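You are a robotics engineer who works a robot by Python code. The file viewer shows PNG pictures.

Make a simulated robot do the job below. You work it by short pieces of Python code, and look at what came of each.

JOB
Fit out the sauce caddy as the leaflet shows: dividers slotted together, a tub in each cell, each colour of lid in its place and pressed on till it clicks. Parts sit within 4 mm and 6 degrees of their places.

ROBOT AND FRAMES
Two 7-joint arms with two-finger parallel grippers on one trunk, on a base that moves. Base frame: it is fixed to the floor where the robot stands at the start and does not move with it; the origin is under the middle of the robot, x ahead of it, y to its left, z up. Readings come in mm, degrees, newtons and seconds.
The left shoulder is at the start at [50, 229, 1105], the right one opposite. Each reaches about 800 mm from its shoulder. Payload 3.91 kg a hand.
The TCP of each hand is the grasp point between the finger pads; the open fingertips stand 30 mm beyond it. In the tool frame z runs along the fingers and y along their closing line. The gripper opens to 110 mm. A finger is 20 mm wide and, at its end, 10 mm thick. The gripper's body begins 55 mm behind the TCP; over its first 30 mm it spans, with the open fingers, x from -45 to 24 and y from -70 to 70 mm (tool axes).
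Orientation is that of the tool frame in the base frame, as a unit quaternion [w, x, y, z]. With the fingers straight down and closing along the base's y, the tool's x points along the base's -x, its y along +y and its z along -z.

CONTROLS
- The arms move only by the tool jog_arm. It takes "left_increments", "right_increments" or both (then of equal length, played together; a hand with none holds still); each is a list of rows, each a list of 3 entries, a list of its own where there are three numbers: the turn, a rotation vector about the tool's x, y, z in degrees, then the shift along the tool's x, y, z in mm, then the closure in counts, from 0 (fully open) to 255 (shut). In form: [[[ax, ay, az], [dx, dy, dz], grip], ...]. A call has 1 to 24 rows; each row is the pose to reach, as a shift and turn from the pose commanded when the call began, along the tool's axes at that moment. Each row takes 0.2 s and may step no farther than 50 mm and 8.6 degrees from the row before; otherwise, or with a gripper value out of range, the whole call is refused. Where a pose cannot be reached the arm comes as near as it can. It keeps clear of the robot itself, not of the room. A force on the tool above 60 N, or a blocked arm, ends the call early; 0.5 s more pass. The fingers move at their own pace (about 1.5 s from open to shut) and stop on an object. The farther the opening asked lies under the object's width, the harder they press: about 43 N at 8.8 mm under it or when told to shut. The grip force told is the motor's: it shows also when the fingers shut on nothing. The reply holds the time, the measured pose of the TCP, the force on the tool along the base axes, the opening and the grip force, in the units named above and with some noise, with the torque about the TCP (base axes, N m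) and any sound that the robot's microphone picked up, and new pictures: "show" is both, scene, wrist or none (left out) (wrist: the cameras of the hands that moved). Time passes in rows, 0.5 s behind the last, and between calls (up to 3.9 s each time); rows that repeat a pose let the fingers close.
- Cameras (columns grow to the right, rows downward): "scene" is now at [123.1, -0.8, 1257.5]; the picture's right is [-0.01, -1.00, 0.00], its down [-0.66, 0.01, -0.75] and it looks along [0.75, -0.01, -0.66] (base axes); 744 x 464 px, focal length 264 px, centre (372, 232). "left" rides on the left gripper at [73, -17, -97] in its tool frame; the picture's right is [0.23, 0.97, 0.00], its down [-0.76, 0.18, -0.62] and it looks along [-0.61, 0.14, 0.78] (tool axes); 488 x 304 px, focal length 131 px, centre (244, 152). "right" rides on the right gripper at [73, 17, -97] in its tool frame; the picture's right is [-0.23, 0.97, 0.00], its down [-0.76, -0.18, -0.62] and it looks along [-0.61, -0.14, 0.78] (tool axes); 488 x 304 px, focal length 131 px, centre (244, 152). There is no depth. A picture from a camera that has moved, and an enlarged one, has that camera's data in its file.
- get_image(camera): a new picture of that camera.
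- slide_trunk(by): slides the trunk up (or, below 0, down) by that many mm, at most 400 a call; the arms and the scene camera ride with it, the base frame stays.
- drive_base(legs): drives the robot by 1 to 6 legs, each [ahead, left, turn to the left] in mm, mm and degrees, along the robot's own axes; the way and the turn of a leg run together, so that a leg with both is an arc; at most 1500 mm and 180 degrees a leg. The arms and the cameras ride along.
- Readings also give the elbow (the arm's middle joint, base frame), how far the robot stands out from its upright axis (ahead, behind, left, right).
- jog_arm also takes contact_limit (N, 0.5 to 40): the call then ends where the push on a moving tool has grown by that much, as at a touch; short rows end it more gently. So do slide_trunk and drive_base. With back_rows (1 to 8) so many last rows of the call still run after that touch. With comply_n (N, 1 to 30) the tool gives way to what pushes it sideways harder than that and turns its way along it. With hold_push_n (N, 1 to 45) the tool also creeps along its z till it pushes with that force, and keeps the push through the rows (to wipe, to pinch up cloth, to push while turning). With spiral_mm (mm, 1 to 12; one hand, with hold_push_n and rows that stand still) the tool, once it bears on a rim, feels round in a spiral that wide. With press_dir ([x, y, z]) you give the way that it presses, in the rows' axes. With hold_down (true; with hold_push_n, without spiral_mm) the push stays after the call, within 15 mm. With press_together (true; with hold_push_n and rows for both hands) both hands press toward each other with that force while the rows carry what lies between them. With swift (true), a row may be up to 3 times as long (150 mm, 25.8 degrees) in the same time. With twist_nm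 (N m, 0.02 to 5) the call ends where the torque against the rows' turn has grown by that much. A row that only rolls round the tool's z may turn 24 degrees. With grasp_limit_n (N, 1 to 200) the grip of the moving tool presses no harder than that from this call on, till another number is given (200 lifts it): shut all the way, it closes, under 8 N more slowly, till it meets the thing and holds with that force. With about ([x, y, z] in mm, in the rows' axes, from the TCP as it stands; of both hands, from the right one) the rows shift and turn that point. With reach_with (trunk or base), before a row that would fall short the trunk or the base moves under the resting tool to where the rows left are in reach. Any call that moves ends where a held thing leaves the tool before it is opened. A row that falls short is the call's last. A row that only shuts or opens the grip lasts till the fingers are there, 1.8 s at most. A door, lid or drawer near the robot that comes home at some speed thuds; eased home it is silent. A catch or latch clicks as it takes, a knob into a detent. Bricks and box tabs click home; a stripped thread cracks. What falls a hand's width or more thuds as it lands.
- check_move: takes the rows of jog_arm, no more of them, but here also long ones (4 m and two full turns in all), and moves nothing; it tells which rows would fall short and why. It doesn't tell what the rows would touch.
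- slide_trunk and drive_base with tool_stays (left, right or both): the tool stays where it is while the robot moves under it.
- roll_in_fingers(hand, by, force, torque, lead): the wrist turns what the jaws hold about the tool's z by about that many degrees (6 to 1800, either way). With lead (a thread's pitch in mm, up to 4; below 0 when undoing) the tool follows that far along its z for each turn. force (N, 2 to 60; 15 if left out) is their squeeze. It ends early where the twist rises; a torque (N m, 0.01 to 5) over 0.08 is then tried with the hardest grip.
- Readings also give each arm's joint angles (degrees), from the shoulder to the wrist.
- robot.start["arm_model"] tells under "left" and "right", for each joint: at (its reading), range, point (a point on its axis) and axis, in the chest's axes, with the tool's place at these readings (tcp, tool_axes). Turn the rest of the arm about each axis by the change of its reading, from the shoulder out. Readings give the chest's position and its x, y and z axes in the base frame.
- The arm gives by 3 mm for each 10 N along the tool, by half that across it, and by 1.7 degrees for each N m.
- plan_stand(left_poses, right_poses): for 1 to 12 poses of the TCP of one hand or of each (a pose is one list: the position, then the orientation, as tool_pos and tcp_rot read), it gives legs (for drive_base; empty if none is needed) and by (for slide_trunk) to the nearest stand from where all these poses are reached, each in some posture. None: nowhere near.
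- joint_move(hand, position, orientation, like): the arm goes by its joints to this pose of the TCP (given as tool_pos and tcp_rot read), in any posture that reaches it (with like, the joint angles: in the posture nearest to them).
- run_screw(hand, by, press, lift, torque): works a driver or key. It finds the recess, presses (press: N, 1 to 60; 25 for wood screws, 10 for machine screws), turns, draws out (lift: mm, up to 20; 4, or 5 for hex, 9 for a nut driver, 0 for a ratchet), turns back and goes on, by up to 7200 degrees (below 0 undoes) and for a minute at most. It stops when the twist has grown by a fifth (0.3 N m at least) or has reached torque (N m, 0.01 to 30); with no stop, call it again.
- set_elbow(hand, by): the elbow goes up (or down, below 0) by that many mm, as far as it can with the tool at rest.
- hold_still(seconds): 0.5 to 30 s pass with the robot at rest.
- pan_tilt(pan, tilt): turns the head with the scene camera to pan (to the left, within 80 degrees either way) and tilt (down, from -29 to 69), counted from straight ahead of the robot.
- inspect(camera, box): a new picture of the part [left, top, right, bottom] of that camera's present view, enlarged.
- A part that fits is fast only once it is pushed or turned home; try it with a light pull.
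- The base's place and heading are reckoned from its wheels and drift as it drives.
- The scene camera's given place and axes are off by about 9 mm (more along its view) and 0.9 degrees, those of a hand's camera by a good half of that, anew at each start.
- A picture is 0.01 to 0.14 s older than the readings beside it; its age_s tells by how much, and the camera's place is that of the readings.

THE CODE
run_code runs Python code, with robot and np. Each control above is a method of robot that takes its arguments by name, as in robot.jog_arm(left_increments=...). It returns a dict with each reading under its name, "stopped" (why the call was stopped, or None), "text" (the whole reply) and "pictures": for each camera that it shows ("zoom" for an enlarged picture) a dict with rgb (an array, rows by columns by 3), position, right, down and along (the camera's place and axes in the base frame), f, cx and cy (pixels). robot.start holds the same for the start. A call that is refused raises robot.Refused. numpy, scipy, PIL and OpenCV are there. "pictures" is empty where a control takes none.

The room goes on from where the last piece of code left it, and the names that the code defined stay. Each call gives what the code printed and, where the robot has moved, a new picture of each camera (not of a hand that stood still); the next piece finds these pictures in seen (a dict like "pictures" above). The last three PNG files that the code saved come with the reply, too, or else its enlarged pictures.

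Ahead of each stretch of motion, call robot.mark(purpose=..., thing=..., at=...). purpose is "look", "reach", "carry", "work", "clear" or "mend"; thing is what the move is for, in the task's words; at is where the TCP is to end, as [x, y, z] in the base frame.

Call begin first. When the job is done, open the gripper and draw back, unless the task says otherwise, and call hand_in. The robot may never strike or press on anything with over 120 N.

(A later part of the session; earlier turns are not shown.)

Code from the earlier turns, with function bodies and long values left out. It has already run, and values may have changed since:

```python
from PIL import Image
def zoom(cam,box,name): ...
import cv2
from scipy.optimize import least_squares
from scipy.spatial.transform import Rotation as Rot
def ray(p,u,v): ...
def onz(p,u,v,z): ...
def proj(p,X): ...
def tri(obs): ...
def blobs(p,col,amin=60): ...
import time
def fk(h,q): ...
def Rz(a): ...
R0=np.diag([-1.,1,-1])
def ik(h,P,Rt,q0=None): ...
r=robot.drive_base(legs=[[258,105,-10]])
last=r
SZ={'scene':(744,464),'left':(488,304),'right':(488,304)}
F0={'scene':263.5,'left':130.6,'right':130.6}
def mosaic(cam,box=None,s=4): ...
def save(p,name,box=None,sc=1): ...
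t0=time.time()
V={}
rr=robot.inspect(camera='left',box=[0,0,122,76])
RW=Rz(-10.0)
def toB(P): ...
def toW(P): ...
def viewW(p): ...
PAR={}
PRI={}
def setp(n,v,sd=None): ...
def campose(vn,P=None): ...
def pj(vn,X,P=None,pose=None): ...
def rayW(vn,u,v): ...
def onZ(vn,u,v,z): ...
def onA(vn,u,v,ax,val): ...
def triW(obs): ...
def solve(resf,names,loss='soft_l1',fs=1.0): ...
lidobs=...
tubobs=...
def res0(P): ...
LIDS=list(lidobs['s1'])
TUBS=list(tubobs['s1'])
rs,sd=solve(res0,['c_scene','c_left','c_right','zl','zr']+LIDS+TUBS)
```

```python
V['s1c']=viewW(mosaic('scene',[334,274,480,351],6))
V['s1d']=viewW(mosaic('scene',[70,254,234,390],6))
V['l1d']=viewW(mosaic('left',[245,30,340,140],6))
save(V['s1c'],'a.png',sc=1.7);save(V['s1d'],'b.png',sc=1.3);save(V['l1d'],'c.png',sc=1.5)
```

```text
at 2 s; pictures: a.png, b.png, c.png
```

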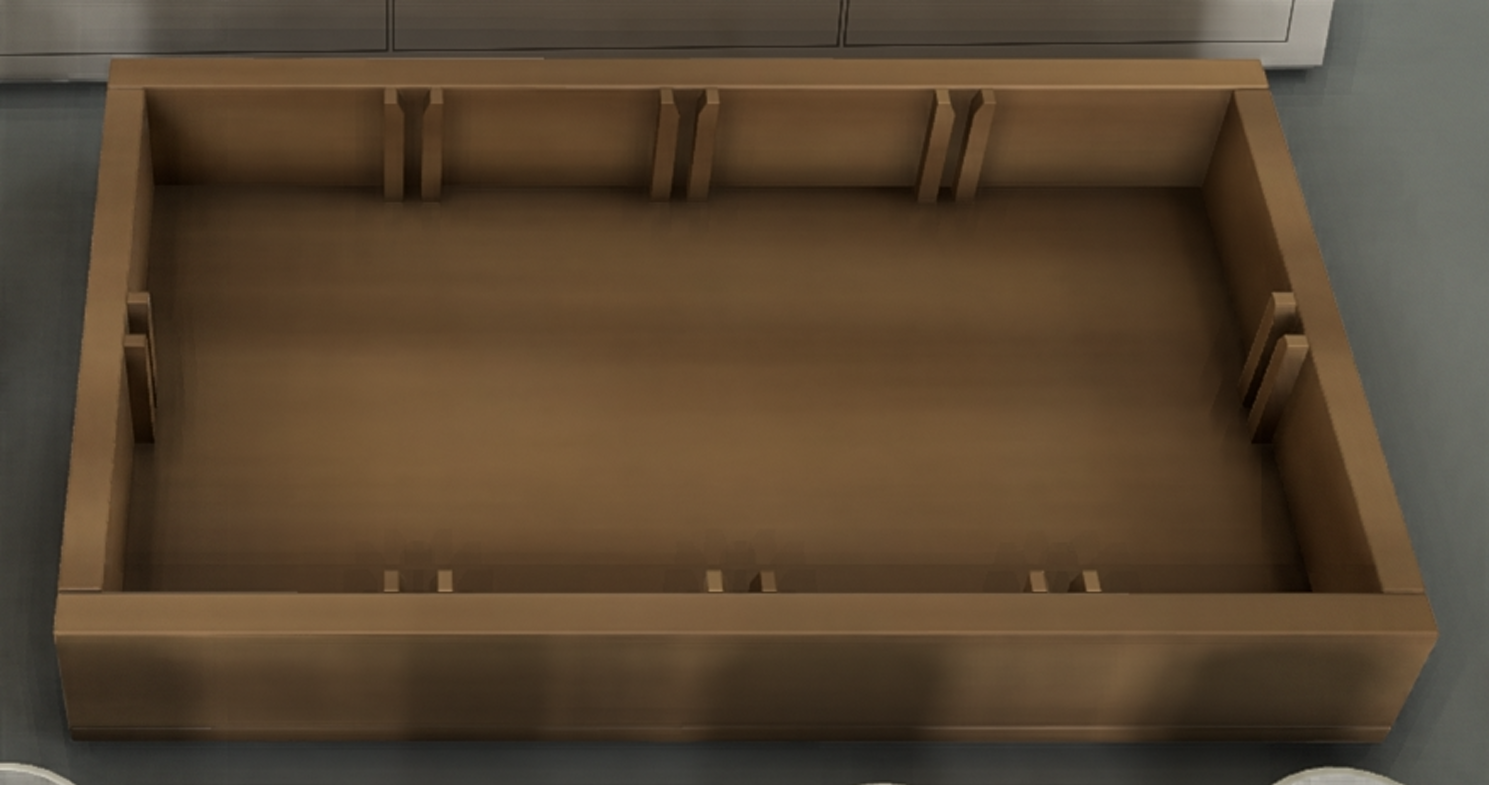

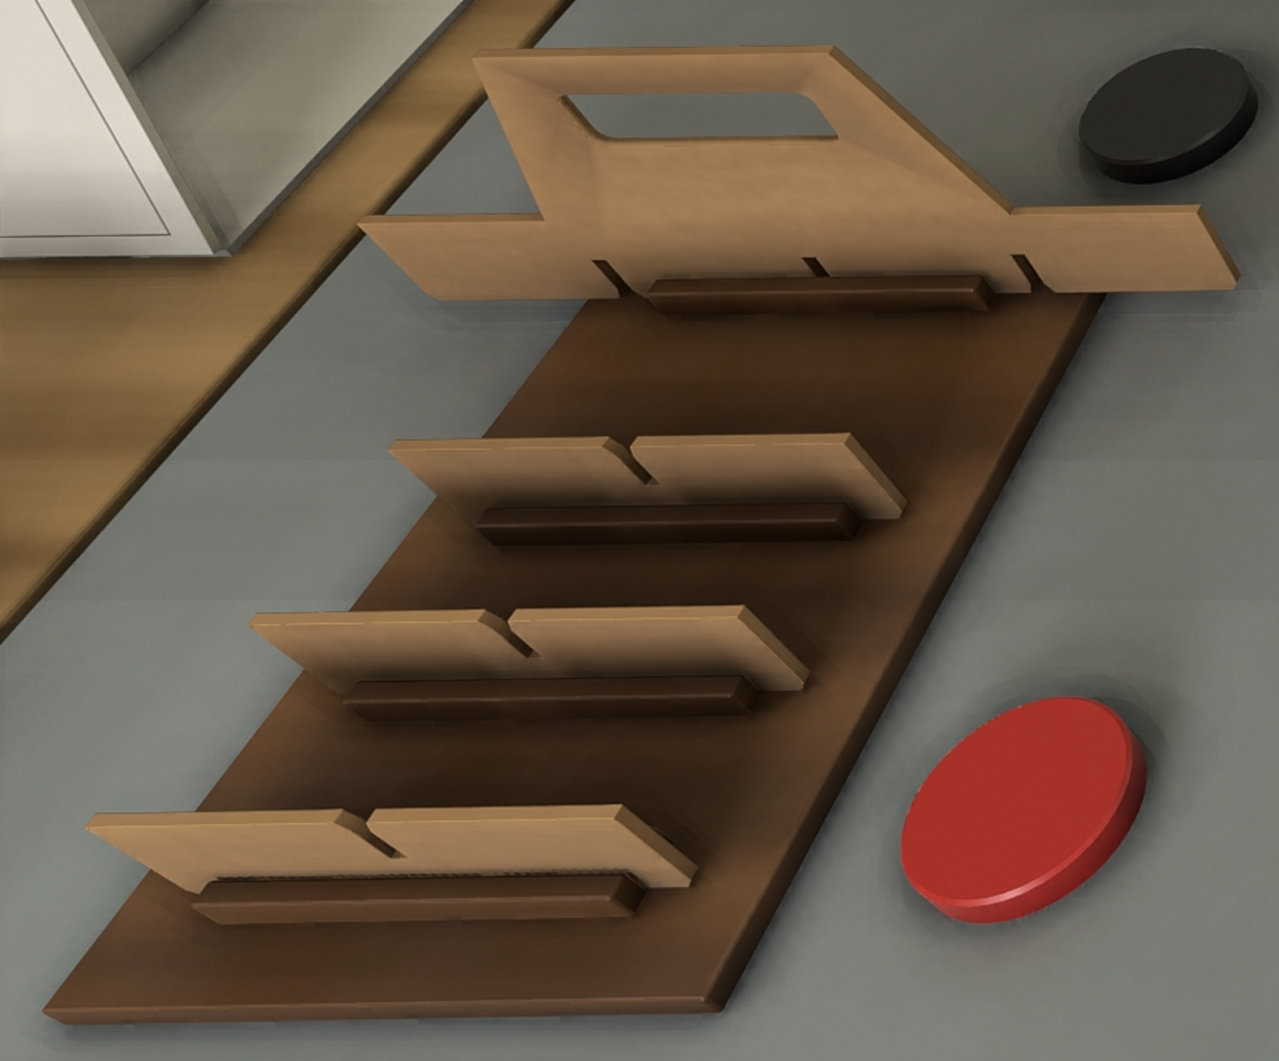

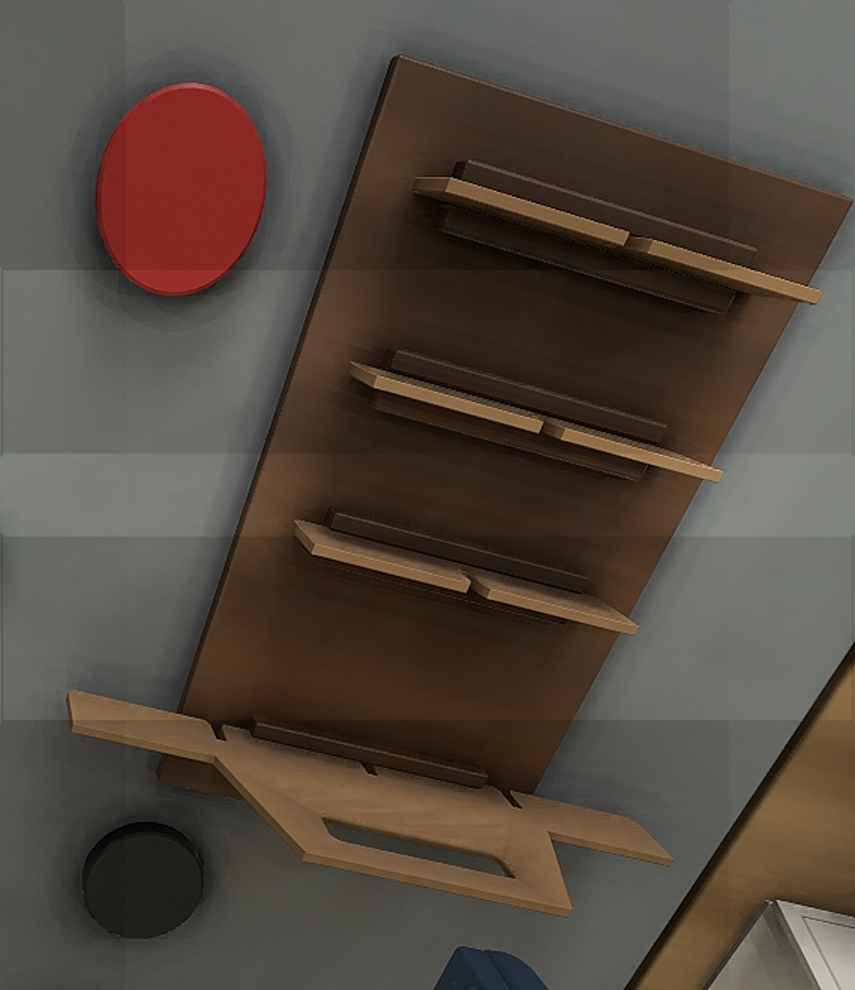

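```python
def L2W(c,pts):  # c=(X,Y,yaw)
    pts=np.asarray(pts,float);return pts@Rz(c[2]).T+np.array([c[0],c[1],0])
setp('cad',[655,60,0]);setp('cdim',[60,116,8,40,4]) # half X, half Y, wall, height, floor
setp('zt',786)
setp('ddim',[52,1.6,820,30]) # half len, half thick, ztop, height
for i,x in enumerate((560,605,650)): setp('D%d'%(i+1),[x,530,0])
setp('H',[715,530,0]);setp('hdim',[107,42,870]) # half len, half top len, ztop
PT=[]  # (view, fn(P)->3D, uv, sd)
def cpt(sx,sy,kind):
    def f(P):
        a,b,w,h,fl=P['cdim'];zt=P['zt'][0]
        loc={'o':[sx*a,sy*b,zt+h],'i':[sx*(a-w),sy*(b-w),zt+h],'b':[sx*a,sy*b,zt],'f':[sx*(a-w),sy*(b-w),zt+fl]}[kind]
        return L2W(P['cad'],loc)
    return f
def dpt(n,sx,sy,bot=False):
    def f(P):
        a,t,z,h=P['ddim'];return L2W(P[n],[sx*t,sy*a,z-h*bot])
    return f
def hpt(sx,sy,kind):
    def f(P):
        a,t,z,h=P['ddim'];L,T,zh=P['hdim']
        return L2W(P['H'],{'t':[sx*t,sy*T,zh],'w':[sx*t,sy*L,z],'b':[sx*t,sy*L,z-h]}[kind])
    return f
def add(vn,f,uv,sc=1,sd=1.5): PT.append((vn,f,np.array(uv,float)/sc,sd))
for k,l in dict(o=[(1,1,111,59),(1,-1,1261,59),(-1,-1,1438,632),(-1,1,54,634)],i=[(1,1,143,88),(1,-1,1235,89),(-1,-1,1385,593),(-1,1,102,591)],b=[(-1,1,73,740),(-1,-1,1386,742)],f=[(1,1,155,185),(1,-1,1202,186)]).items():
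    for sx,sy,u,v in l: add('s1c',cpt(sx,sy,k),(u,v),1.7)
for sx,sy,u,v in [(-1,-1,291,271),(-1,1,667,172),(1,1,661,388),(1,-1,355,452)]: add('r1',cpt(sx,sy,'o'),(u,v))
for sx,sy,u,v in [(1,1,651,361),(1,-1,238,262)]: add('l1',cpt(sx,sy,'o'),(u,v))
for n,l in dict(D1=[(-1,1,86,828),(1,1,97,815),(-1,-1,614,818),(1,-1,622,804)],D2=[(-1,1,250,624),(1,1,258,614),(-1,-1,739,616),(1,-1,745,605)],D3=[(-1,1,389,450),(1,1,396,441),(-1,-1,845,442),(1,-1,850,433)]).items():
    for sx,sy,u,v in l: add('s1d',dpt(n,sx,sy),(u,v),1.3)
for n,uv in dict(D1=(690,886),D2=(802,689),D3=(900,517)).items(): add('s1d',dpt(n,-1,-1,True),uv,1.3)
for n,l in dict(D1=[(-1,-1,450,177),(1,-1,444,193),(-1,1,823,290),(1,1,817,304)],D2=[(-1,-1,379,373),(1,-1,374,387),(-1,1,723,470),(1,1,718,481)],D3=[(-1,-1,316,543),(1,-1,312,555),(-1,1,639,625),(1,1,634,635)]).items():
    for sx,sy,u,v in l: add('l1d',dpt(n,sx,sy),(u,v),1.5)
for sy,k,uv in [(1,'t',(473,58)),(-1,'t',(831,54)),(1,'w',(358,223)),(-1,'w',(1197,212)),(-1,'b',(1234,289))]: add('s1d',hpt(-1,sy,k),uv,1.3)
for sy,k,uv in [(-1,'t',(305,853)),(1,'t',(572,909)),(-1,'w',(73,722)),(1,'w',(674,858))]: add('l1d',hpt(-1,sy,k),uv,1.5)
def resPT(P):
    cp={vn:campose(vn,P) for vn in set(a[0] for a in PT)}
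    return np.concatenate([(pj(vn,f(P),P,cp[vn])-uv)/sd for vn,f,uv,sd in PT])
def res1(P): return np.r_[res0(P),resPT(P)]
NAMES=['c_scene','c_left','c_right','zl','zr','zt','cad','cdim','ddim','D1','D2','D3','H','hdim']+LIDS+TUBS
rs,sd=solve(res1,NAMES)
print(np.std(rs),np.abs(rs).max())
for n in sd: print(n,PAR[n],sd[n])
```

```text
0.542713576493408 2.1306736878689967
c_scene [ 0.71  0.23  0.17  2.94  2.1  -4.4 ] [0.17 0.21 0.17 2.58 2.67 3.38]
c_left [-0.02  0.07  0.2  -0.96 -1.52  5.55] [0.27 0.19 0.2  2.79 2.33 2.88]
c_right [-0.05  0.03 -0.24  1.8   1.94 -5.05] [0.29 0.22 0.23 2.6  2.35 2.79]
zl [792.96] [6.4]
zr [832.03] [5.85]
zt [785.19] [6.54]
cad [662.05  56.37  -0.82] [3.16 3.03 0.24]
cdim [ 62.04 118.08   7.31  38.71   6.24] [0.86 1.62 0.24 0.93 1.03]
ddim [ 53.89   1.47 825.58  31.48] [0.76 0.09 5.95 0.69]
D1 [566.97 534.68   0.3 ] [2.92 5.   0.27]
D2 [611.22 534.89   0.2 ] [3.08 5.01 0.29]
D3 [655.69 535.41   0.31] [3.35 5.04 0.3 ]
H [724.88 535.91   0.07] [3.93 5.1  0.29]
hdim [110.34  43.56 888.18] [1.57 0.69 5.23]
rA [583.02 419.37] [2.92 3.78]
rB [558.53 301.65] [2.75 2.67]
gA [694.43 368.09] [3.59 3.3 ]
gB [634.5  295.08] [3.05 2.65]
yL [794.01 378.51] [4.73 3.57]
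kL [790.03 473.92] [4.68 4.55]
yR [ 581.24 -109.52] [3.06 4.96]
kR [ 810.38 -200.05] [5.25 6.31]
T1 [681.28 217.51] [3.32 2.39]
T2 [616.99 220.96] [2.85 2.31]
T3 [554.38 180.61] [2.66 2.32]
T4 [545.39 107.09] [2.68 2.6 ]
T5 [548.89  40.53] [2.73 3.15]
T6 [550.55 -33.54] [2.81 3.94]
T7 [ 582.96 -208.37] [3.17 6.16]
T8 [ 685.23 -165.21] [3.81 5.66]
at 2 s; pictures: none, as the robot has not moved
```

```python
print(last['left_tcp_rot'],last['left_tool_pos'])
def poseW(h,r=None):
    r=last if r is None else r
    w,x,y,z=r[h+'_tcp_rot'];return toW(r[h+'_tool_pos']),RW.T@Rot.from_quat([x,y,z,w]).as_matrix()
def RT(yaw): return Rz(yaw)@R0
def ypr(R):
    # yaw of the tool about vertical, and tilt of its z (as dx,dy per unit down, degrees)
    M=R@R0;return np.array([np.degrees(np.arctan2(M[1,0],M[0,0])),np.degrees(R[0,2]),np.degrees(R[1,2])])
def cnt(gap): return int(round(np.clip(255*(1-gap/110.),0,255)))
GR={'left':0,'right':0}
def path(h,wps,v=42,w=7.6,blend=25,nmin=2,grip=None,gat=0.0,start=None,ease=1.5):
    """wps: list of (pos, R[, v]) in W. returns list of (pos,R,grip)"""
    p0,Rs=poseW(h) if start is None else start
    nodes=[np.r_[p0,0,0,0]];vs=[]
    for wp in wps:
        nodes.append(np.r_[wp[0],np.degrees(Rot.from_matrix(wp[1]@Rs.T).as_rotvec())]);vs.append(wp[2] if len(wp)>2 else v)
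    pts=[nodes[0]];vv=[]
    def line(a,b,vel):
        for t in np.linspace(0,1,41)[1:]: pts.append(a+(b-a)*t);vv.append(vel)
    cur=nodes[0]
    for i in range(1,len(nodes)):
        if i<len(nodes)-1:
            a,b,c=nodes[i-1],nodes[i],nodes[i+1]
            l1=max(np.linalg.norm((b-a)[:3]),1e-6);l2=max(np.linalg.norm((c-b)[:3]),1e-6)
            bl=blend[i-1] if np.ndim(blend) else blend
            A=b+(a-b)*min(bl/l1,.5);C=b+(c-b)*min(bl/l2,.5)
            line(cur,A,vs[i-1])
            for t in np.linspace(0,1,21)[1:]:
                pts.append((1-t)**2*A+2*t*(1-t)*b+t*t*C);vv.append(min(vs[i-1]*(1-t)+vs[i]*t,32))
            cur=C
        else: line(cur,nodes[i],vs[i-1])
    pts=np.array(pts);d=np.diff(pts,axis=0)
    s=np.r_[0,np.cumsum(np.maximum(np.linalg.norm(d[:,:3],axis=1)/np.array(vv),np.linalg.norm(d[:,3:],axis=1)/w)+1e-9)]
    N=max(nmin,int(np.ceil(s[-1]+ease)))
    tt=np.linspace(0,N,N*50+1);e=max(min(ease,N/2),1e-3);vel=np.minimum(1,np.minimum(tt,N-tt)/e);u=np.cumsum(vel);u=u/u[-1]*s[-1]
    out=[]
    for k in range(1,N+1):
        x=np.array([np.interp(u[k*50],s,pts[:,j]) for j in range(6)])
        g=GR[h] if (grip is None or (k-1)/N<gat) else grip
        out.append((x[:3],Rot.from_rotvec(np.radians(x[3:])).as_matrix()@Rs,g))
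    return out
def rows(h,pl,base=None):
    p0,Rs=poseW(h) if base is None else base
    return [[[round(float(a),3) for a in np.degrees(Rot.from_matrix(Rs.T@R).as_rotvec())],[round(float(a),3) for a in Rs.T@(p-p0)],int(g)] for p,R,g in pl]
def mk(pls):
    n=max(len(p) for p in pls.values())
    return {h+'_increments':rows(h,p+[p[-1]]*(n-len(p))) for h,p in pls.items()}
def status(hs=('left','right')):
    for h in hs:
        p,R=poseW(h);print(h,'W',p,'yaw/tilt',ypr(R),'gap',last[h+'_finger_gap'],'gf',last[h+'_finger_force'],'F',toW(last[h+'_wrist_force']),'T',toW(last[h+'_wrist_torque']))
    ex={k:v for k,v in last.items() if not k.startswith(('left_','right_')) and k not in('text','pictures','robot x, y, heading','stands out','chest axes','head pan, tilt','trunk travel left (down, up)')}
    print('  ',ex)
def run(pls,**kw):
    global last
    last=robot.jog_arm(**mk(pls),**kw)
    for h,p in pls.items(): GR[h]=int(p[-1][2])
    status(list(pls));return last
def mark(purpose,thing,P): robot.mark(purpose=purpose,thing=thing,at=[round(float(a),1) for a in toB(P)])
status()
plL=path('left',[(np.array([567,535,905]),RT(90.3))],grip=cnt(36))
plR=path('right',[(np.array([640,-215,985]),RT(0))],grip=cnt(60),v=26)
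print(len(plL),len(plR))
print(robot.check_move(**mk({'left':plL,'right':plR}))['text'])
```

```text
[0.001, 0.087, 0.996, -0.001] [716.2, 263.9, 1111.3]
left W [ 659.49  384.26 1111.3 ] yaw/tilt [ 0.02  0.12 -0.1 ] gap 110.0 gf 0.1 F [-0.59 -0.1  -0.4 ] T [-0.01 -0.02 -0.03]
right W [ 657.42   34.38 1122.3 ] yaw/tilt [-0.1  0.   0. ] gap 110.1 gf 0.0 F [0.1  0.02 0.1 ] T [-0.01 -0.01  0.01]
   {'stopped': None, 't': 2.2, 'chest position': [269.1, 79.7, 1105.4]}
14 13
every row is in reach
at 2 s; pictures: scene
```

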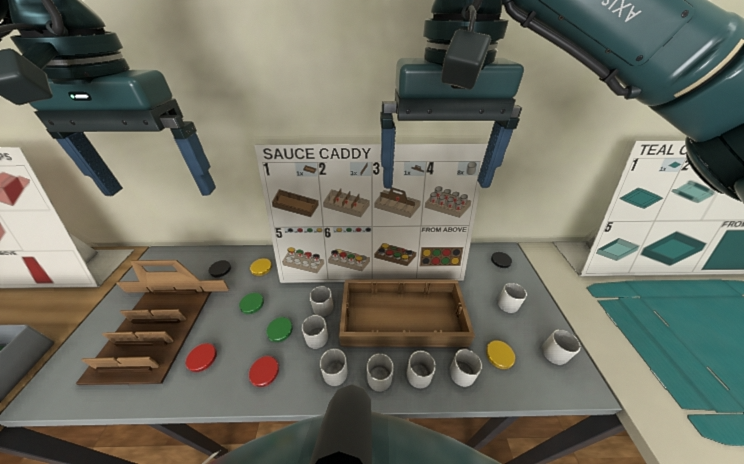

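```python
mark('reach','first cross divider',[567,535,905])
run({'left':plL,'right':plR})
V['l2']=viewW(mosaic('left',[0,0,488,200],4))
V['r2']=viewW(mosaic('right',[120,0,488,200],4))
save(V['l2'],'a.png');save(V['r2'],'b.png')
print(last['text'])
```

```text
left W [566.26 535.26 904.1 ] yaw/tilt [90.18 -0.16 -0.01] gap 36.0 gf 0.1 F [-0.03  0.2   0.7 ] T [-0.04 -0.03 -0.02]
right W [ 641.71 -214.02  984.3 ] yaw/tilt [-0.1  -0.11 -0.01] gap 60.2 gf 0.1 F [ 0.1  -0.59  0.3 ] T [ 0.03  0.02 -0.02]
   {'stopped': None, 't': 5.4, "left joints allow a turn about the tool's z of": [110.0, -230.0], "right joints allow a turn about the tool's z of": [310.0, -30.0], 'chest position': [268.6, 79.8, 1105.4]}
t: 5.4
left_tool_pos: [650.6, 428.8, 904.1]
left_tcp_rot: [-0.001, -0.644, 0.765, 0.001]
left_wrist_force: [0.0, 0.2, 0.7]
left_wrist_torque: [-0.04, -0.02, -0.02]
left_finger_gap: 36.0
left_finger_force: 0.1
left_joint angles: [94.3, 94.6, -96.5, 124.1, -91.5, 88.6, -60.2]
left_elbow: [405.5, 604.6, 1103.2]
right_tool_pos: [594.8, -322.2, 984.3]
right_tcp_rot: [-0.001, 0.088, 0.996, 0.0]
right_wrist_force: [0.0, -0.6, 0.3]
right_wrist_torque: [0.03, 0.01, -0.02]
right_finger_gap: 60.2
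right_finger_force: 0.1
right_joint angles: [99.3, 73.7, -87.6, 114.5, -82.8, 99.2, -138.5]
right_elbow: [330.3, -459.0, 1121.9]
left joints allow a turn about the tool's z of: [110.0, -230.0]
right joints allow a turn about the tool's z of: [310.0, -30.0]
trunk travel left (down, up): [-325.0, 178.0]
robot x, y, heading: [267.6, 79.1, -10.1]
stands out: [438.0, 295.0, 600.0, 584.0]
chest position: [268.6, 79.8, 1105.4]
chest axes: [[0.9848, -0.1738, 0.0], [0.1738, 0.9848, -0.0001], [0.0, 0.0001, 1.0]]
head pan, tilt: [-0.5, 41.1]
at 5 s; pictures: scene, right, left, a.png, b.png
```

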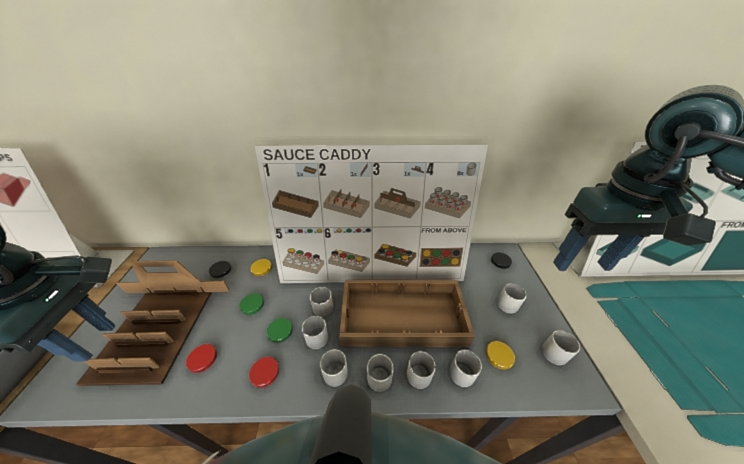

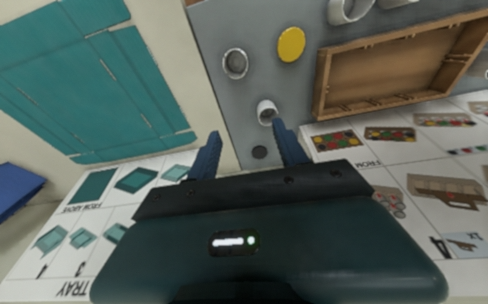

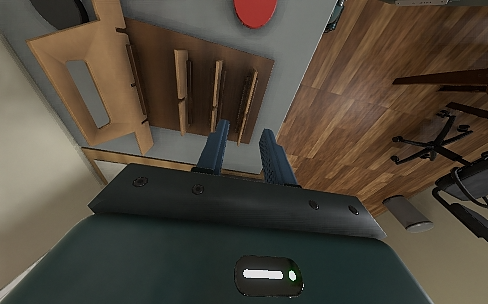

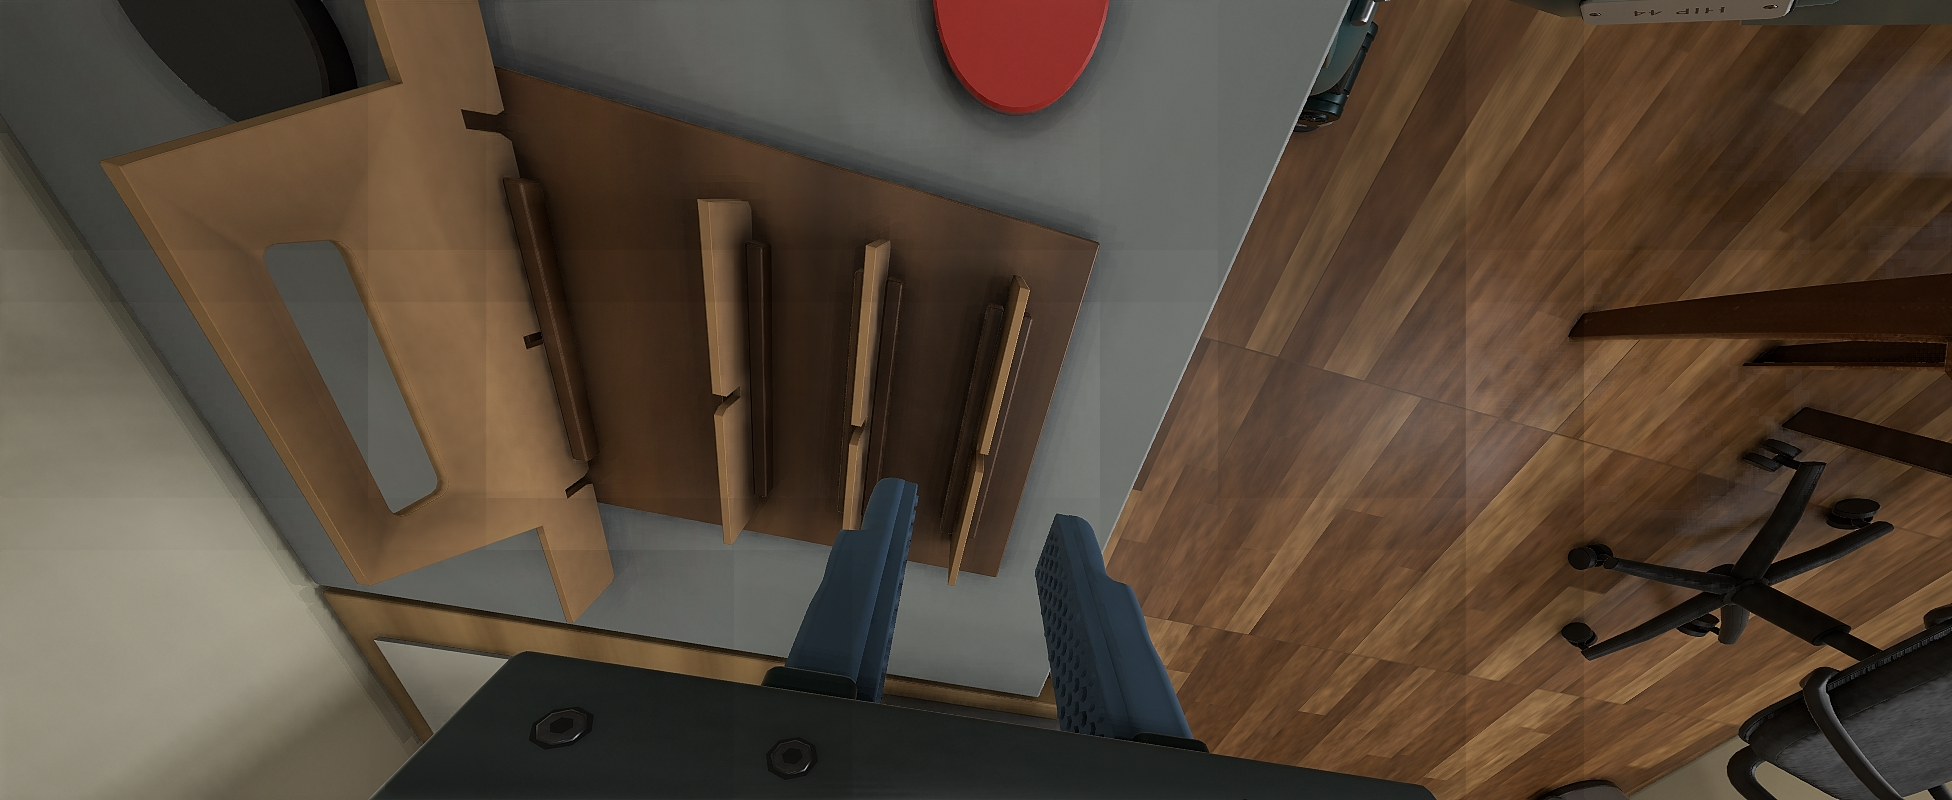

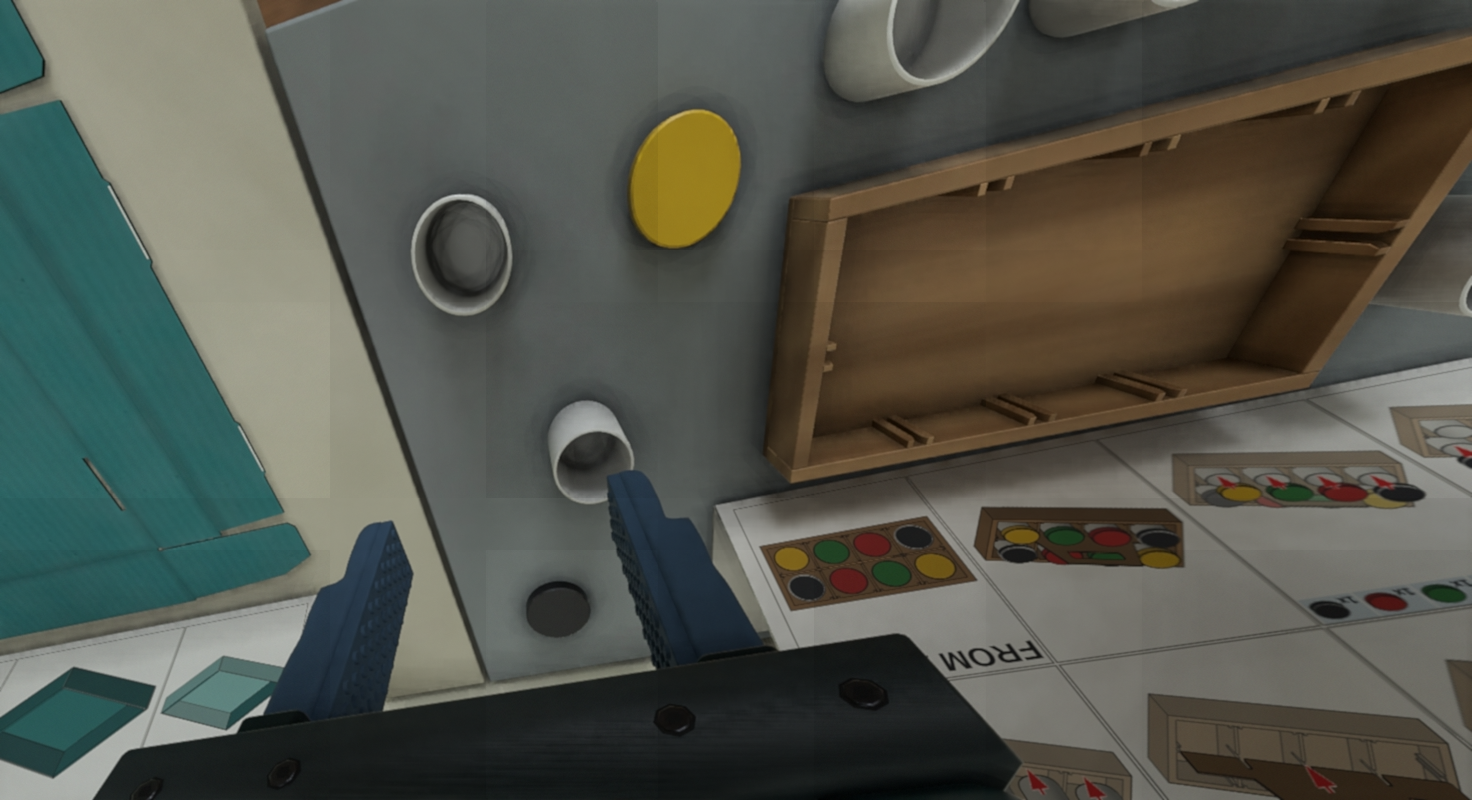

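```python
def vnoise(vn):
    setp('v_'+vn,np.zeros(6),[.06,.06,.06,.4,.4,.4]); 
    if 'v_'+vn not in NAMES: NAMES.append('v_'+vn)
V['l1d']['link']='l1'
def campose(vn,P=None):
    P=PAR if P is None else P
    p=V[vn];c=P['c_'+p['cam']];k='v_'+p.get('link',vn)
    if k in P: c=c+P[k]
    return p['R']@Rot.from_rotvec(np.radians(c[:3])).as_matrix(),p['t']+p['R']@c[3:]
for vn in('l1','l2','r1','r2'): vnoise(vn)
for n,l in dict(D3=[(1,-1,698,199),(-1,-1,709,199),(1,1,724,543),(-1,1,731,543)],D2=[(1,-1,866,246),(-1,-1,877,249)],D1=[(1,-1,1018,287),(-1,-1,1029,290),(1,1,949,583),(-1,1,956,585)]).items():
    for sx,sy,u,v in l: add('l2',dpt(n,sx,sy),(u,v))
for sx,sy,k,uv in [(1,-1,'t',(102,161)),(-1,-1,'t',(116,163)),(-1,1,'t',(364,586)),(-1,1,'w',(571,622))]: add('l2',hpt(sx,sy,k),uv,sd=2)
for sx,sy,k,u,v in [(-1,-1,'o',830,199),(1,-1,'o',791,482),(1,1,'o',1311,386),(-1,-1,'i',848,217),(1,-1,'i',808,465),(-1,-1,'b',791,197)]: add('r2',cpt(sx,sy,k),(u,v))
lidobs['r2']=dict(yR=(684,179),kR=(558,612));tubobs['r2']=dict(T7=(461,255),T8=(591,463))
rs,sd=solve(res1,NAMES)
print(np.std(rs),np.abs(rs).max())
for n in sd: print(n,PAR[n],sd[n])
def overlay(vn,polys,name,box=None,sc=1,gain=1.0):
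    im=V[vn]['rgb'];x0,y0=(0,0) if box is None else box[:2]
    if box is not None: im=im[box[1]:box[3],box[0]:box[2]]
    im=cv2.resize(np.clip(im*gain,0,255).astype(np.uint8),None,fx=sc,fy=sc,interpolation=cv2.INTER_CUBIC).copy()
    R,t=campose(vn)
    for pl in polys:
        pl=np.asarray(pl,float)
        if ((pl-t)@R[:,2]).min()<5: continue
        uv=(pj(vn,pl)-[x0,y0])*sc-0.5
        cv2.polylines(im,[np.round(uv*16).astype(np.int32)],False,(0,255,255),1,cv2.LINE_AA,4)
    Image.fromarray(im).save(name)
def rect(c,a,b,z): return L2W(c,[[a,b,z],[a,-b,z],[-a,-b,z],[-a,b,z],[a,b,z]])
def divpolys():
    a,t,z,h=PAR['ddim'];return [rect(PAR[n],t,a,z) for n in('D1','D2','D3')]
overlay('l2',divpolys(),'a.png',[650,150,1200,750],2)
```

```text
0.6129025405127524 2.7544687087792568
c_scene [ 0.6   0.32  0.03  6.15  3.77 -8.06] [0.14 0.15 0.12 1.57 2.14 1.91]
c_left [ 0.3   0.06  0.09 -1.32 -1.56  5.96] [0.17 0.14 0.15 0.92 1.66 1.96]
c_right [-0.11 -0.17 -0.49 -1.36  1.71 -5.87] [0.21 0.13 0.15 1.57 2.07 2.36]
zl [786.68] [2.64]
zr [826.27] [2.65]
zt [779.06] [2.68]
cad [661.61  50.98  -0.69] [1.2  1.09 0.16]
cdim [ 62.87 119.93   7.54  39.22   6.42] [0.25 0.35 0.2  0.75 1.  ]
ddim [ 54.49   1.43 819.2   31.92] [0.22 0.08 2.5  0.56]
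D1 [564.77 535.91   0.46] [0.8 0.8 0.2]
D2 [609.62 536.2    0.25] [0.84 0.82 0.23]
D3 [654.5  536.38   0.35] [0.89 0.86 0.22]
H [724.66 537.01   0.12] [1.04 0.95 0.22]
hdim [111.59  43.95 882.83] [0.5  0.29 2.45]
rA [580.95 418.83] [1.02 1.09]
rB [556.26 299.57] [0.95 0.95]
gA [693.83 366.8 ] [1.26 1.13]
gB [633.3  292.92] [1.07 1.  ]
yL [794.47 377.43] [1.77 1.45]
kL [790.18 473.63] [1.65 1.47]
yR [ 579.69 -117.68] [1.55 1.47]
kR [ 812.76 -209.74] [2.32 2.02]
T1 [680.93 214.58] [1.26 1.17]
T2 [615.75 218.01] [1.05 1.01]
T3 [552.34 177.17] [1.11 1.11]
T4 [543.31 102.57] [1.2 1.2]
T5 [546.95  34.95] [1.33 1.3 ]
T6 [548.75 -40.38] [1.48 1.49]
T7 [ 581.95 -218.59] [1.77 1.72]
T8 [ 685.35 -174.69] [1.9  1.78]
v_l1 [ 0.   -0.    0.01  0.04 -0.12  0.16] [0.06 0.06 0.06 0.4  0.39 0.39]
v_l2 [ 0.01  0.   -0.01 -0.06  0.09 -0.1 ] [0.06 0.06 0.06 0.4  0.39 0.39]
v_r1 [-0.    0.   -0.01 -0.03  0.04 -0.06] [0.06 0.06 0.06 0.39 0.38 0.39]
v_r2 [-0.   -0.01 -0.    0.01 -0.01  0.  ] [0.06 0.06 0.06 0.39 0.38 0.39]
at 5 s; pictures: a.png
```

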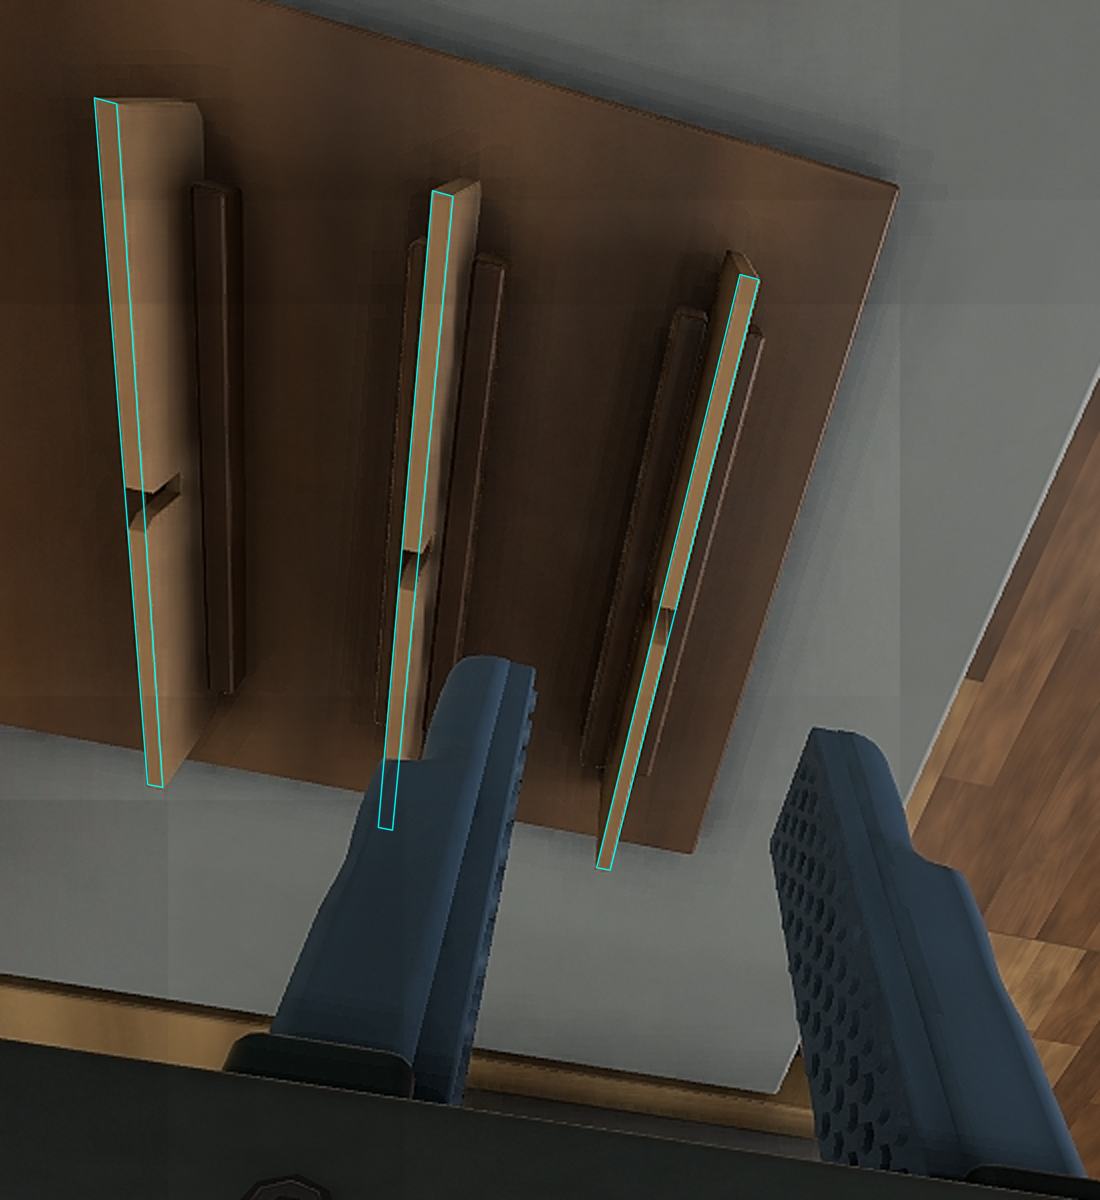

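```python
def mount(h,r,p):
    P,R=poseW(h,r);p=viewW(dict(p));return R.T@(p['t']-P),R.T@p['R']
np.set_printoptions(precision=4)
for h,l in dict(left=[(robot.start,robot.start['pictures']['left']),(r,V['l1']),(last,V['l2'])],right=[(robot.start,robot.start['pictures']['right']),(r,V['r1']),(last,V['r2'])]).items():
    for rr,p in l:
        t,R=mount(h,rr,p);print(h,t,R[:,0],R[:,2])
np.set_printoptions(precision=2)
az=np.radians(13.08);el=np.arcsin(0.7825)
MT={};MR={}
for h,s in(('left',1),('right',-1)):
    al=np.array([-np.cos(az)*np.cos(el),s*np.sin(az)*np.cos(el),np.sin(el)]);ri=np.array([s*np.sin(az),np.cos(az),0]);MR[h]=np.stack([ri,np.cross(al,ri),al],1);MT[h]=np.array([72.7,-s*16.8,-97.3])
def toolOf(vn):
    p=V[vn];h=p['cam'];R=p['R']@MR[h].T;return p['t']-R@MT[h],R
def fingerpolys(vn,gap):
    P,R=toolOf(vn);out=[]
    for s in(1,-1):
        y=s*gap/2
        out.append(np.array([[10,y,-30],[10,y,30],[-10,y,30],[-10,y,-30]])@R.T+P)
        out.append(np.array([[10,y,30],[10,y+s*10,30],[10,y+s*10,10]])@R.T+P)
    return out
overlay('l2',fingerpolys('l2',36),'a.png',[740,450,1240,780],2.5,1.6)
overlay('l1',fingerpolys('l1',110),'b.png',[600,400,1360,640],2,1.6)
overlay('r2',fingerpolys('r2',60.1),'c.png',[240,440,800,740],2.5,1.6)
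```

```text
left [ 73.0335 -16.654  -97.1   ] [0.2267 0.974  0.0015] [-0.6065  0.14    0.7827]
left [ 72.2684 -18.7268 -98.6229] [ 0.2272  0.9739 -0.002 ] [-0.6049  0.1427  0.7834]
left [ 73.8311 -17.1627 -98.1309] [0.2288 0.9735 0.0004] [-0.6066  0.1422  0.7822]
right [ 72.0323  16.056  -97.5   ] [-0.2248  0.9744 -0.0008] [-0.607  -0.1394  0.7824]
right [ 73.2128  16.4173 -96.7   ] [-0.2251  0.9743  0.0001] [-0.607  -0.1403  0.7822]
right [ 73.826   17.0367 -97.8561] [-0.2269  0.9739  0.0003] [-0.6069 -0.1416  0.7821]
at 5 s; pictures: a.png, b.png, c.png
```

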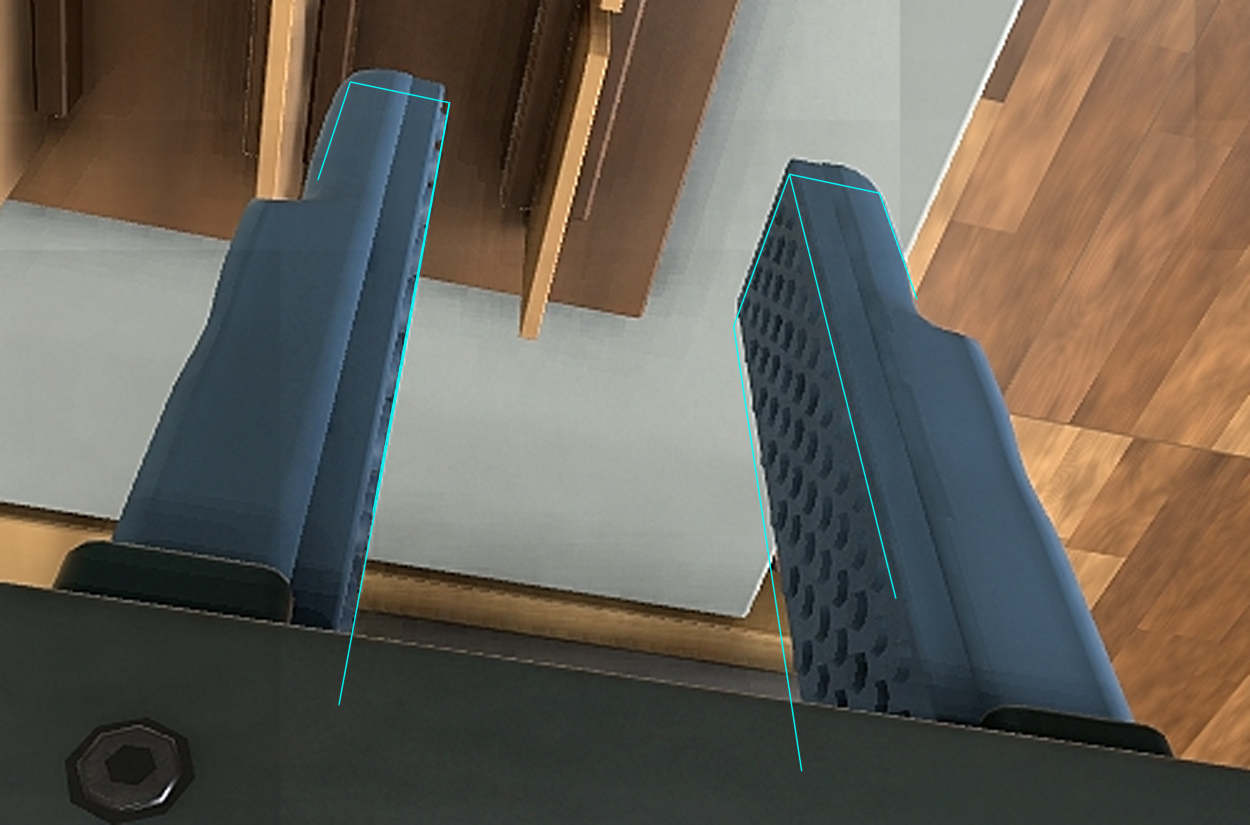

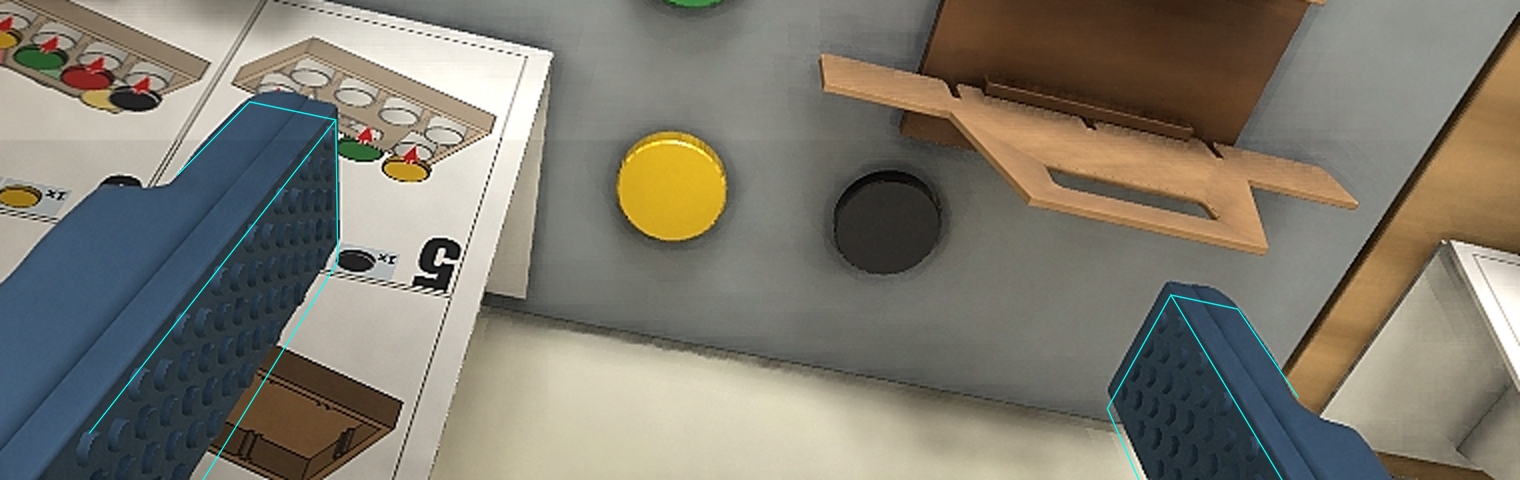

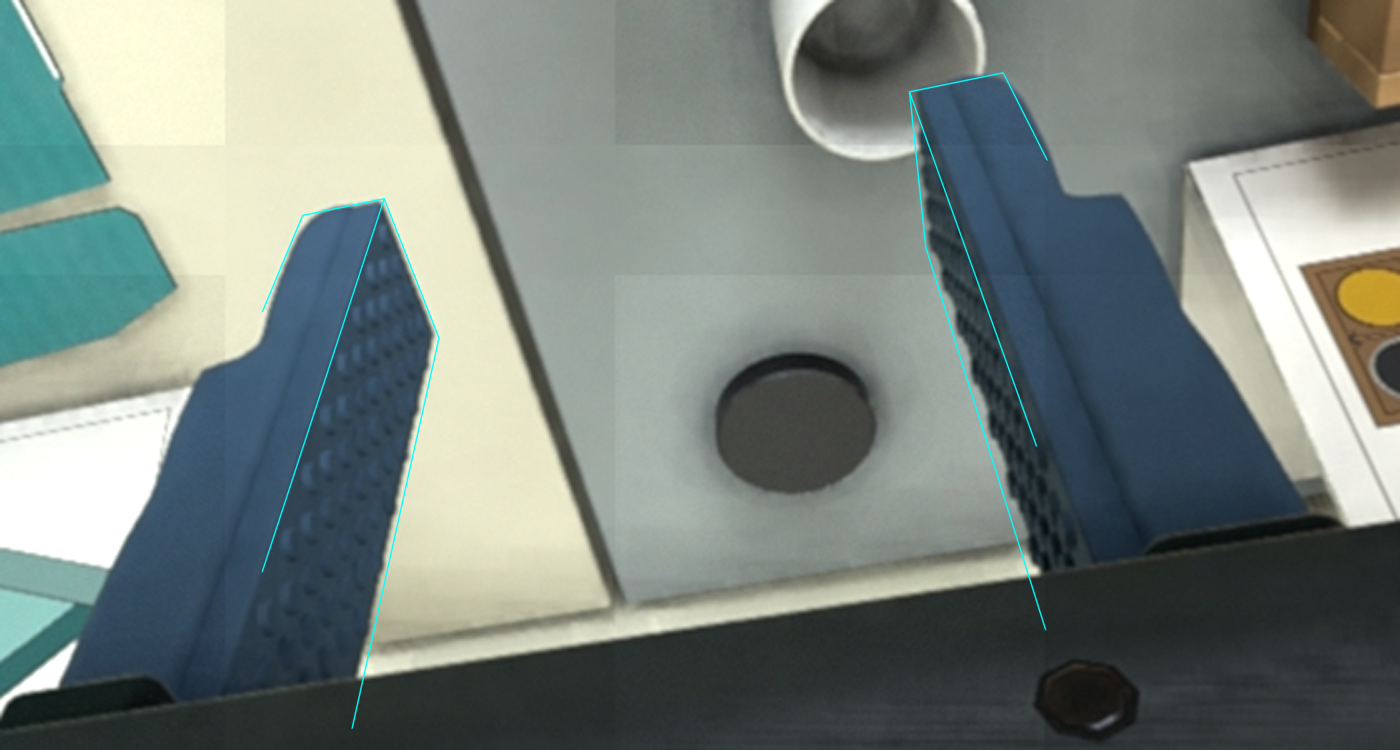

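```python
MT={'left':np.array([73.0,-17.0,-97.4]),'right':np.array([73.0,17.0,-97.4])}
setp('fing',[0.5,30,10],[.5,.5,.5])
FO=[('l2',36,-1,1,918.4,484.4),('l2',36,1,1,1056.8,513.6),('l2',36,1,-1,1035.2,570.8),('l1',110,-1,1,767.5,452),('l1',110,1,1,1184,541.5),('l1',110,1,-1,1153.5,597.5),
('r2',60.1,-1,1,393.6,521.2),('r2',60.1,1,1,604.4,477.6),('r2',60.1,-1,-1,413.2,572.4),('r1',110,1,1,661,457),('r1',110,-1,1,274,541),('r1',110,-1,-1,298,590)]
def camTool(h,P=None):
    P=PAR if P is None else P;c=P['c_'+h]
    return MR[h]@Rot.from_rotvec(np.radians(c[:3])).as_matrix(),MT[h]+MR[h]@c[3:]
def resF(P):
    r=[]
    for vn,gap,sy,sx,u,v in FO:
        f=P['fing'];r.append((pj(vn,[sx*f[2],sy*(gap/2+f[0]),f[1]],P,camTool(V[vn]['cam'],P))-[u,v])/1.5)
    return np.concatenate(r)
def vnoise(vn):
    setp('v_'+vn,np.zeros(6),[.08,.08,.08,.55,.55,.55]); 
    if 'v_'+vn not in NAMES: NAMES.append('v_'+vn)
for vn in('l1','l2','r1','r2'): vnoise(vn)
NAMES.append('fing')
def res2(P): return np.r_[res1(P),resF(P)]
rs,sd=solve(res2,NAMES)
print(np.std(rs),np.abs(rs).max(),resF(PAR))
for n in sd: print(n,PAR[n],sd[n])
for h,vn in(('left','l2'),('right','r2')):
    p,R,_=fk(h,last[h+'_joint angles']);print(h,toW(np.array(last['chest position'])+np.array(last['chest axes']).T@p),poseW(h)[0],toolOf(vn)[0],viewW(dict(seen[h]))['t']-V[vn]['t'])
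```

```text
0.6437391678434653 2.378483998863885 [-0.54  0.09 -0.25  0.25 -0.19  1.43  0.33  0.53  0.32 -0.24  0.41 -0.95 -0.59 -0.07  0.68 -0.08  0.51  1.53 -0.84  0.76 -0.67 -2.38  0.96 -0.85]
c_scene [ 0.61  0.25  0.08  6.48  2.83 -9.37] [0.14 0.11 0.08 1.27 1.47 0.97]
c_left [ 0.4   0.15  0.1  -1.39  1.02  4.95] [0.15 0.12 0.1  0.38 0.51 0.92]
c_right [-0.12 -0.12 -0.39 -1.7   1.97 -6.34] [0.19 0.12 0.11 0.4  0.64 1.06]
zl [787.59] [1.51]
zr [827.05] [1.5]
zt [779.77] [1.59]
cad [661.93  51.37  -0.71] [0.82 0.54 0.11]
cdim [ 62.98 120.11   7.54  39.26   6.4 ] [0.23 0.28 0.2  0.75 1.  ]
ddim [ 54.63   1.43 820.77  32.02] [0.19 0.08 1.28 0.57]
D1 [564.68 537.02   0.46] [0.58 0.73 0.16]
D2 [609.63 537.34   0.25] [0.59 0.75 0.19]
D3 [654.6  537.53   0.37] [0.61 0.77 0.19]
H [724.91 538.18   0.13] [0.73 0.83 0.18]
hdim [111.85  44.01 884.56] [0.45 0.28 1.19]
rA [581.03 419.95] [0.89 1.05]
rB [556.28 300.3 ] [0.82 0.89]
gA [694.27 367.75] [1.11 1.03]
gB [633.57 293.65] [0.92 0.87]
yL [795.07 378.54] [1.59 1.29]
kL [790.9  474.93] [1.46 1.38]
yR [ 579.77 -117.41] [1.02 0.87]
kR [ 812.84 -209.48] [1.96 1.34]
T1 [681.35 215.21] [1.07 0.93]
T2 [616.02 218.54] [0.85 0.78]
T3 [552.51 177.67] [0.86 0.88]
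T4 [543.43 102.95] [0.88 0.86]
T5 [547.05  35.26] [0.93 0.87]
T6 [548.81 -40.15] [1.01 1.02]
T7 [ 581.97 -218.33] [1.04 0.99]
T8 [ 685.4  -174.44] [1.34 1.14]
v_l1 [ 0.04  0.01  0.02  0.22 -0.43  0.13] [0.07 0.07 0.07 0.48 0.48 0.49]
v_l2 [ 0.01 -0.01 -0.   -0.32 -0.12 -0.13] [0.08 0.07 0.07 0.51 0.48 0.51]
v_r1 [-0.01  0.01 -0.03 -0.07  0.22 -0.26] [0.07 0.07 0.07 0.49 0.5  0.5 ]
v_r2 [-0.01 -0.01 -0.01  0.09 -0.    0.02] [0.08 0.07 0.07 0.52 0.5  0.52]
fing [ 0.58 30.08  9.68] [0.25 0.49 0.18]
left [565.78 534.63 903.52] [566.26 535.26 904.1 ] [566.26 534.45 904.87] [ 0. -0. -0.]
right [ 640.07 -214.79  983.87] [ 641.71 -214.02  984.3 ] [ 640.94 -214.06  984.81] [-0.  0.  0.]
at 5 s; pictures: none, as the robot has not moved
```

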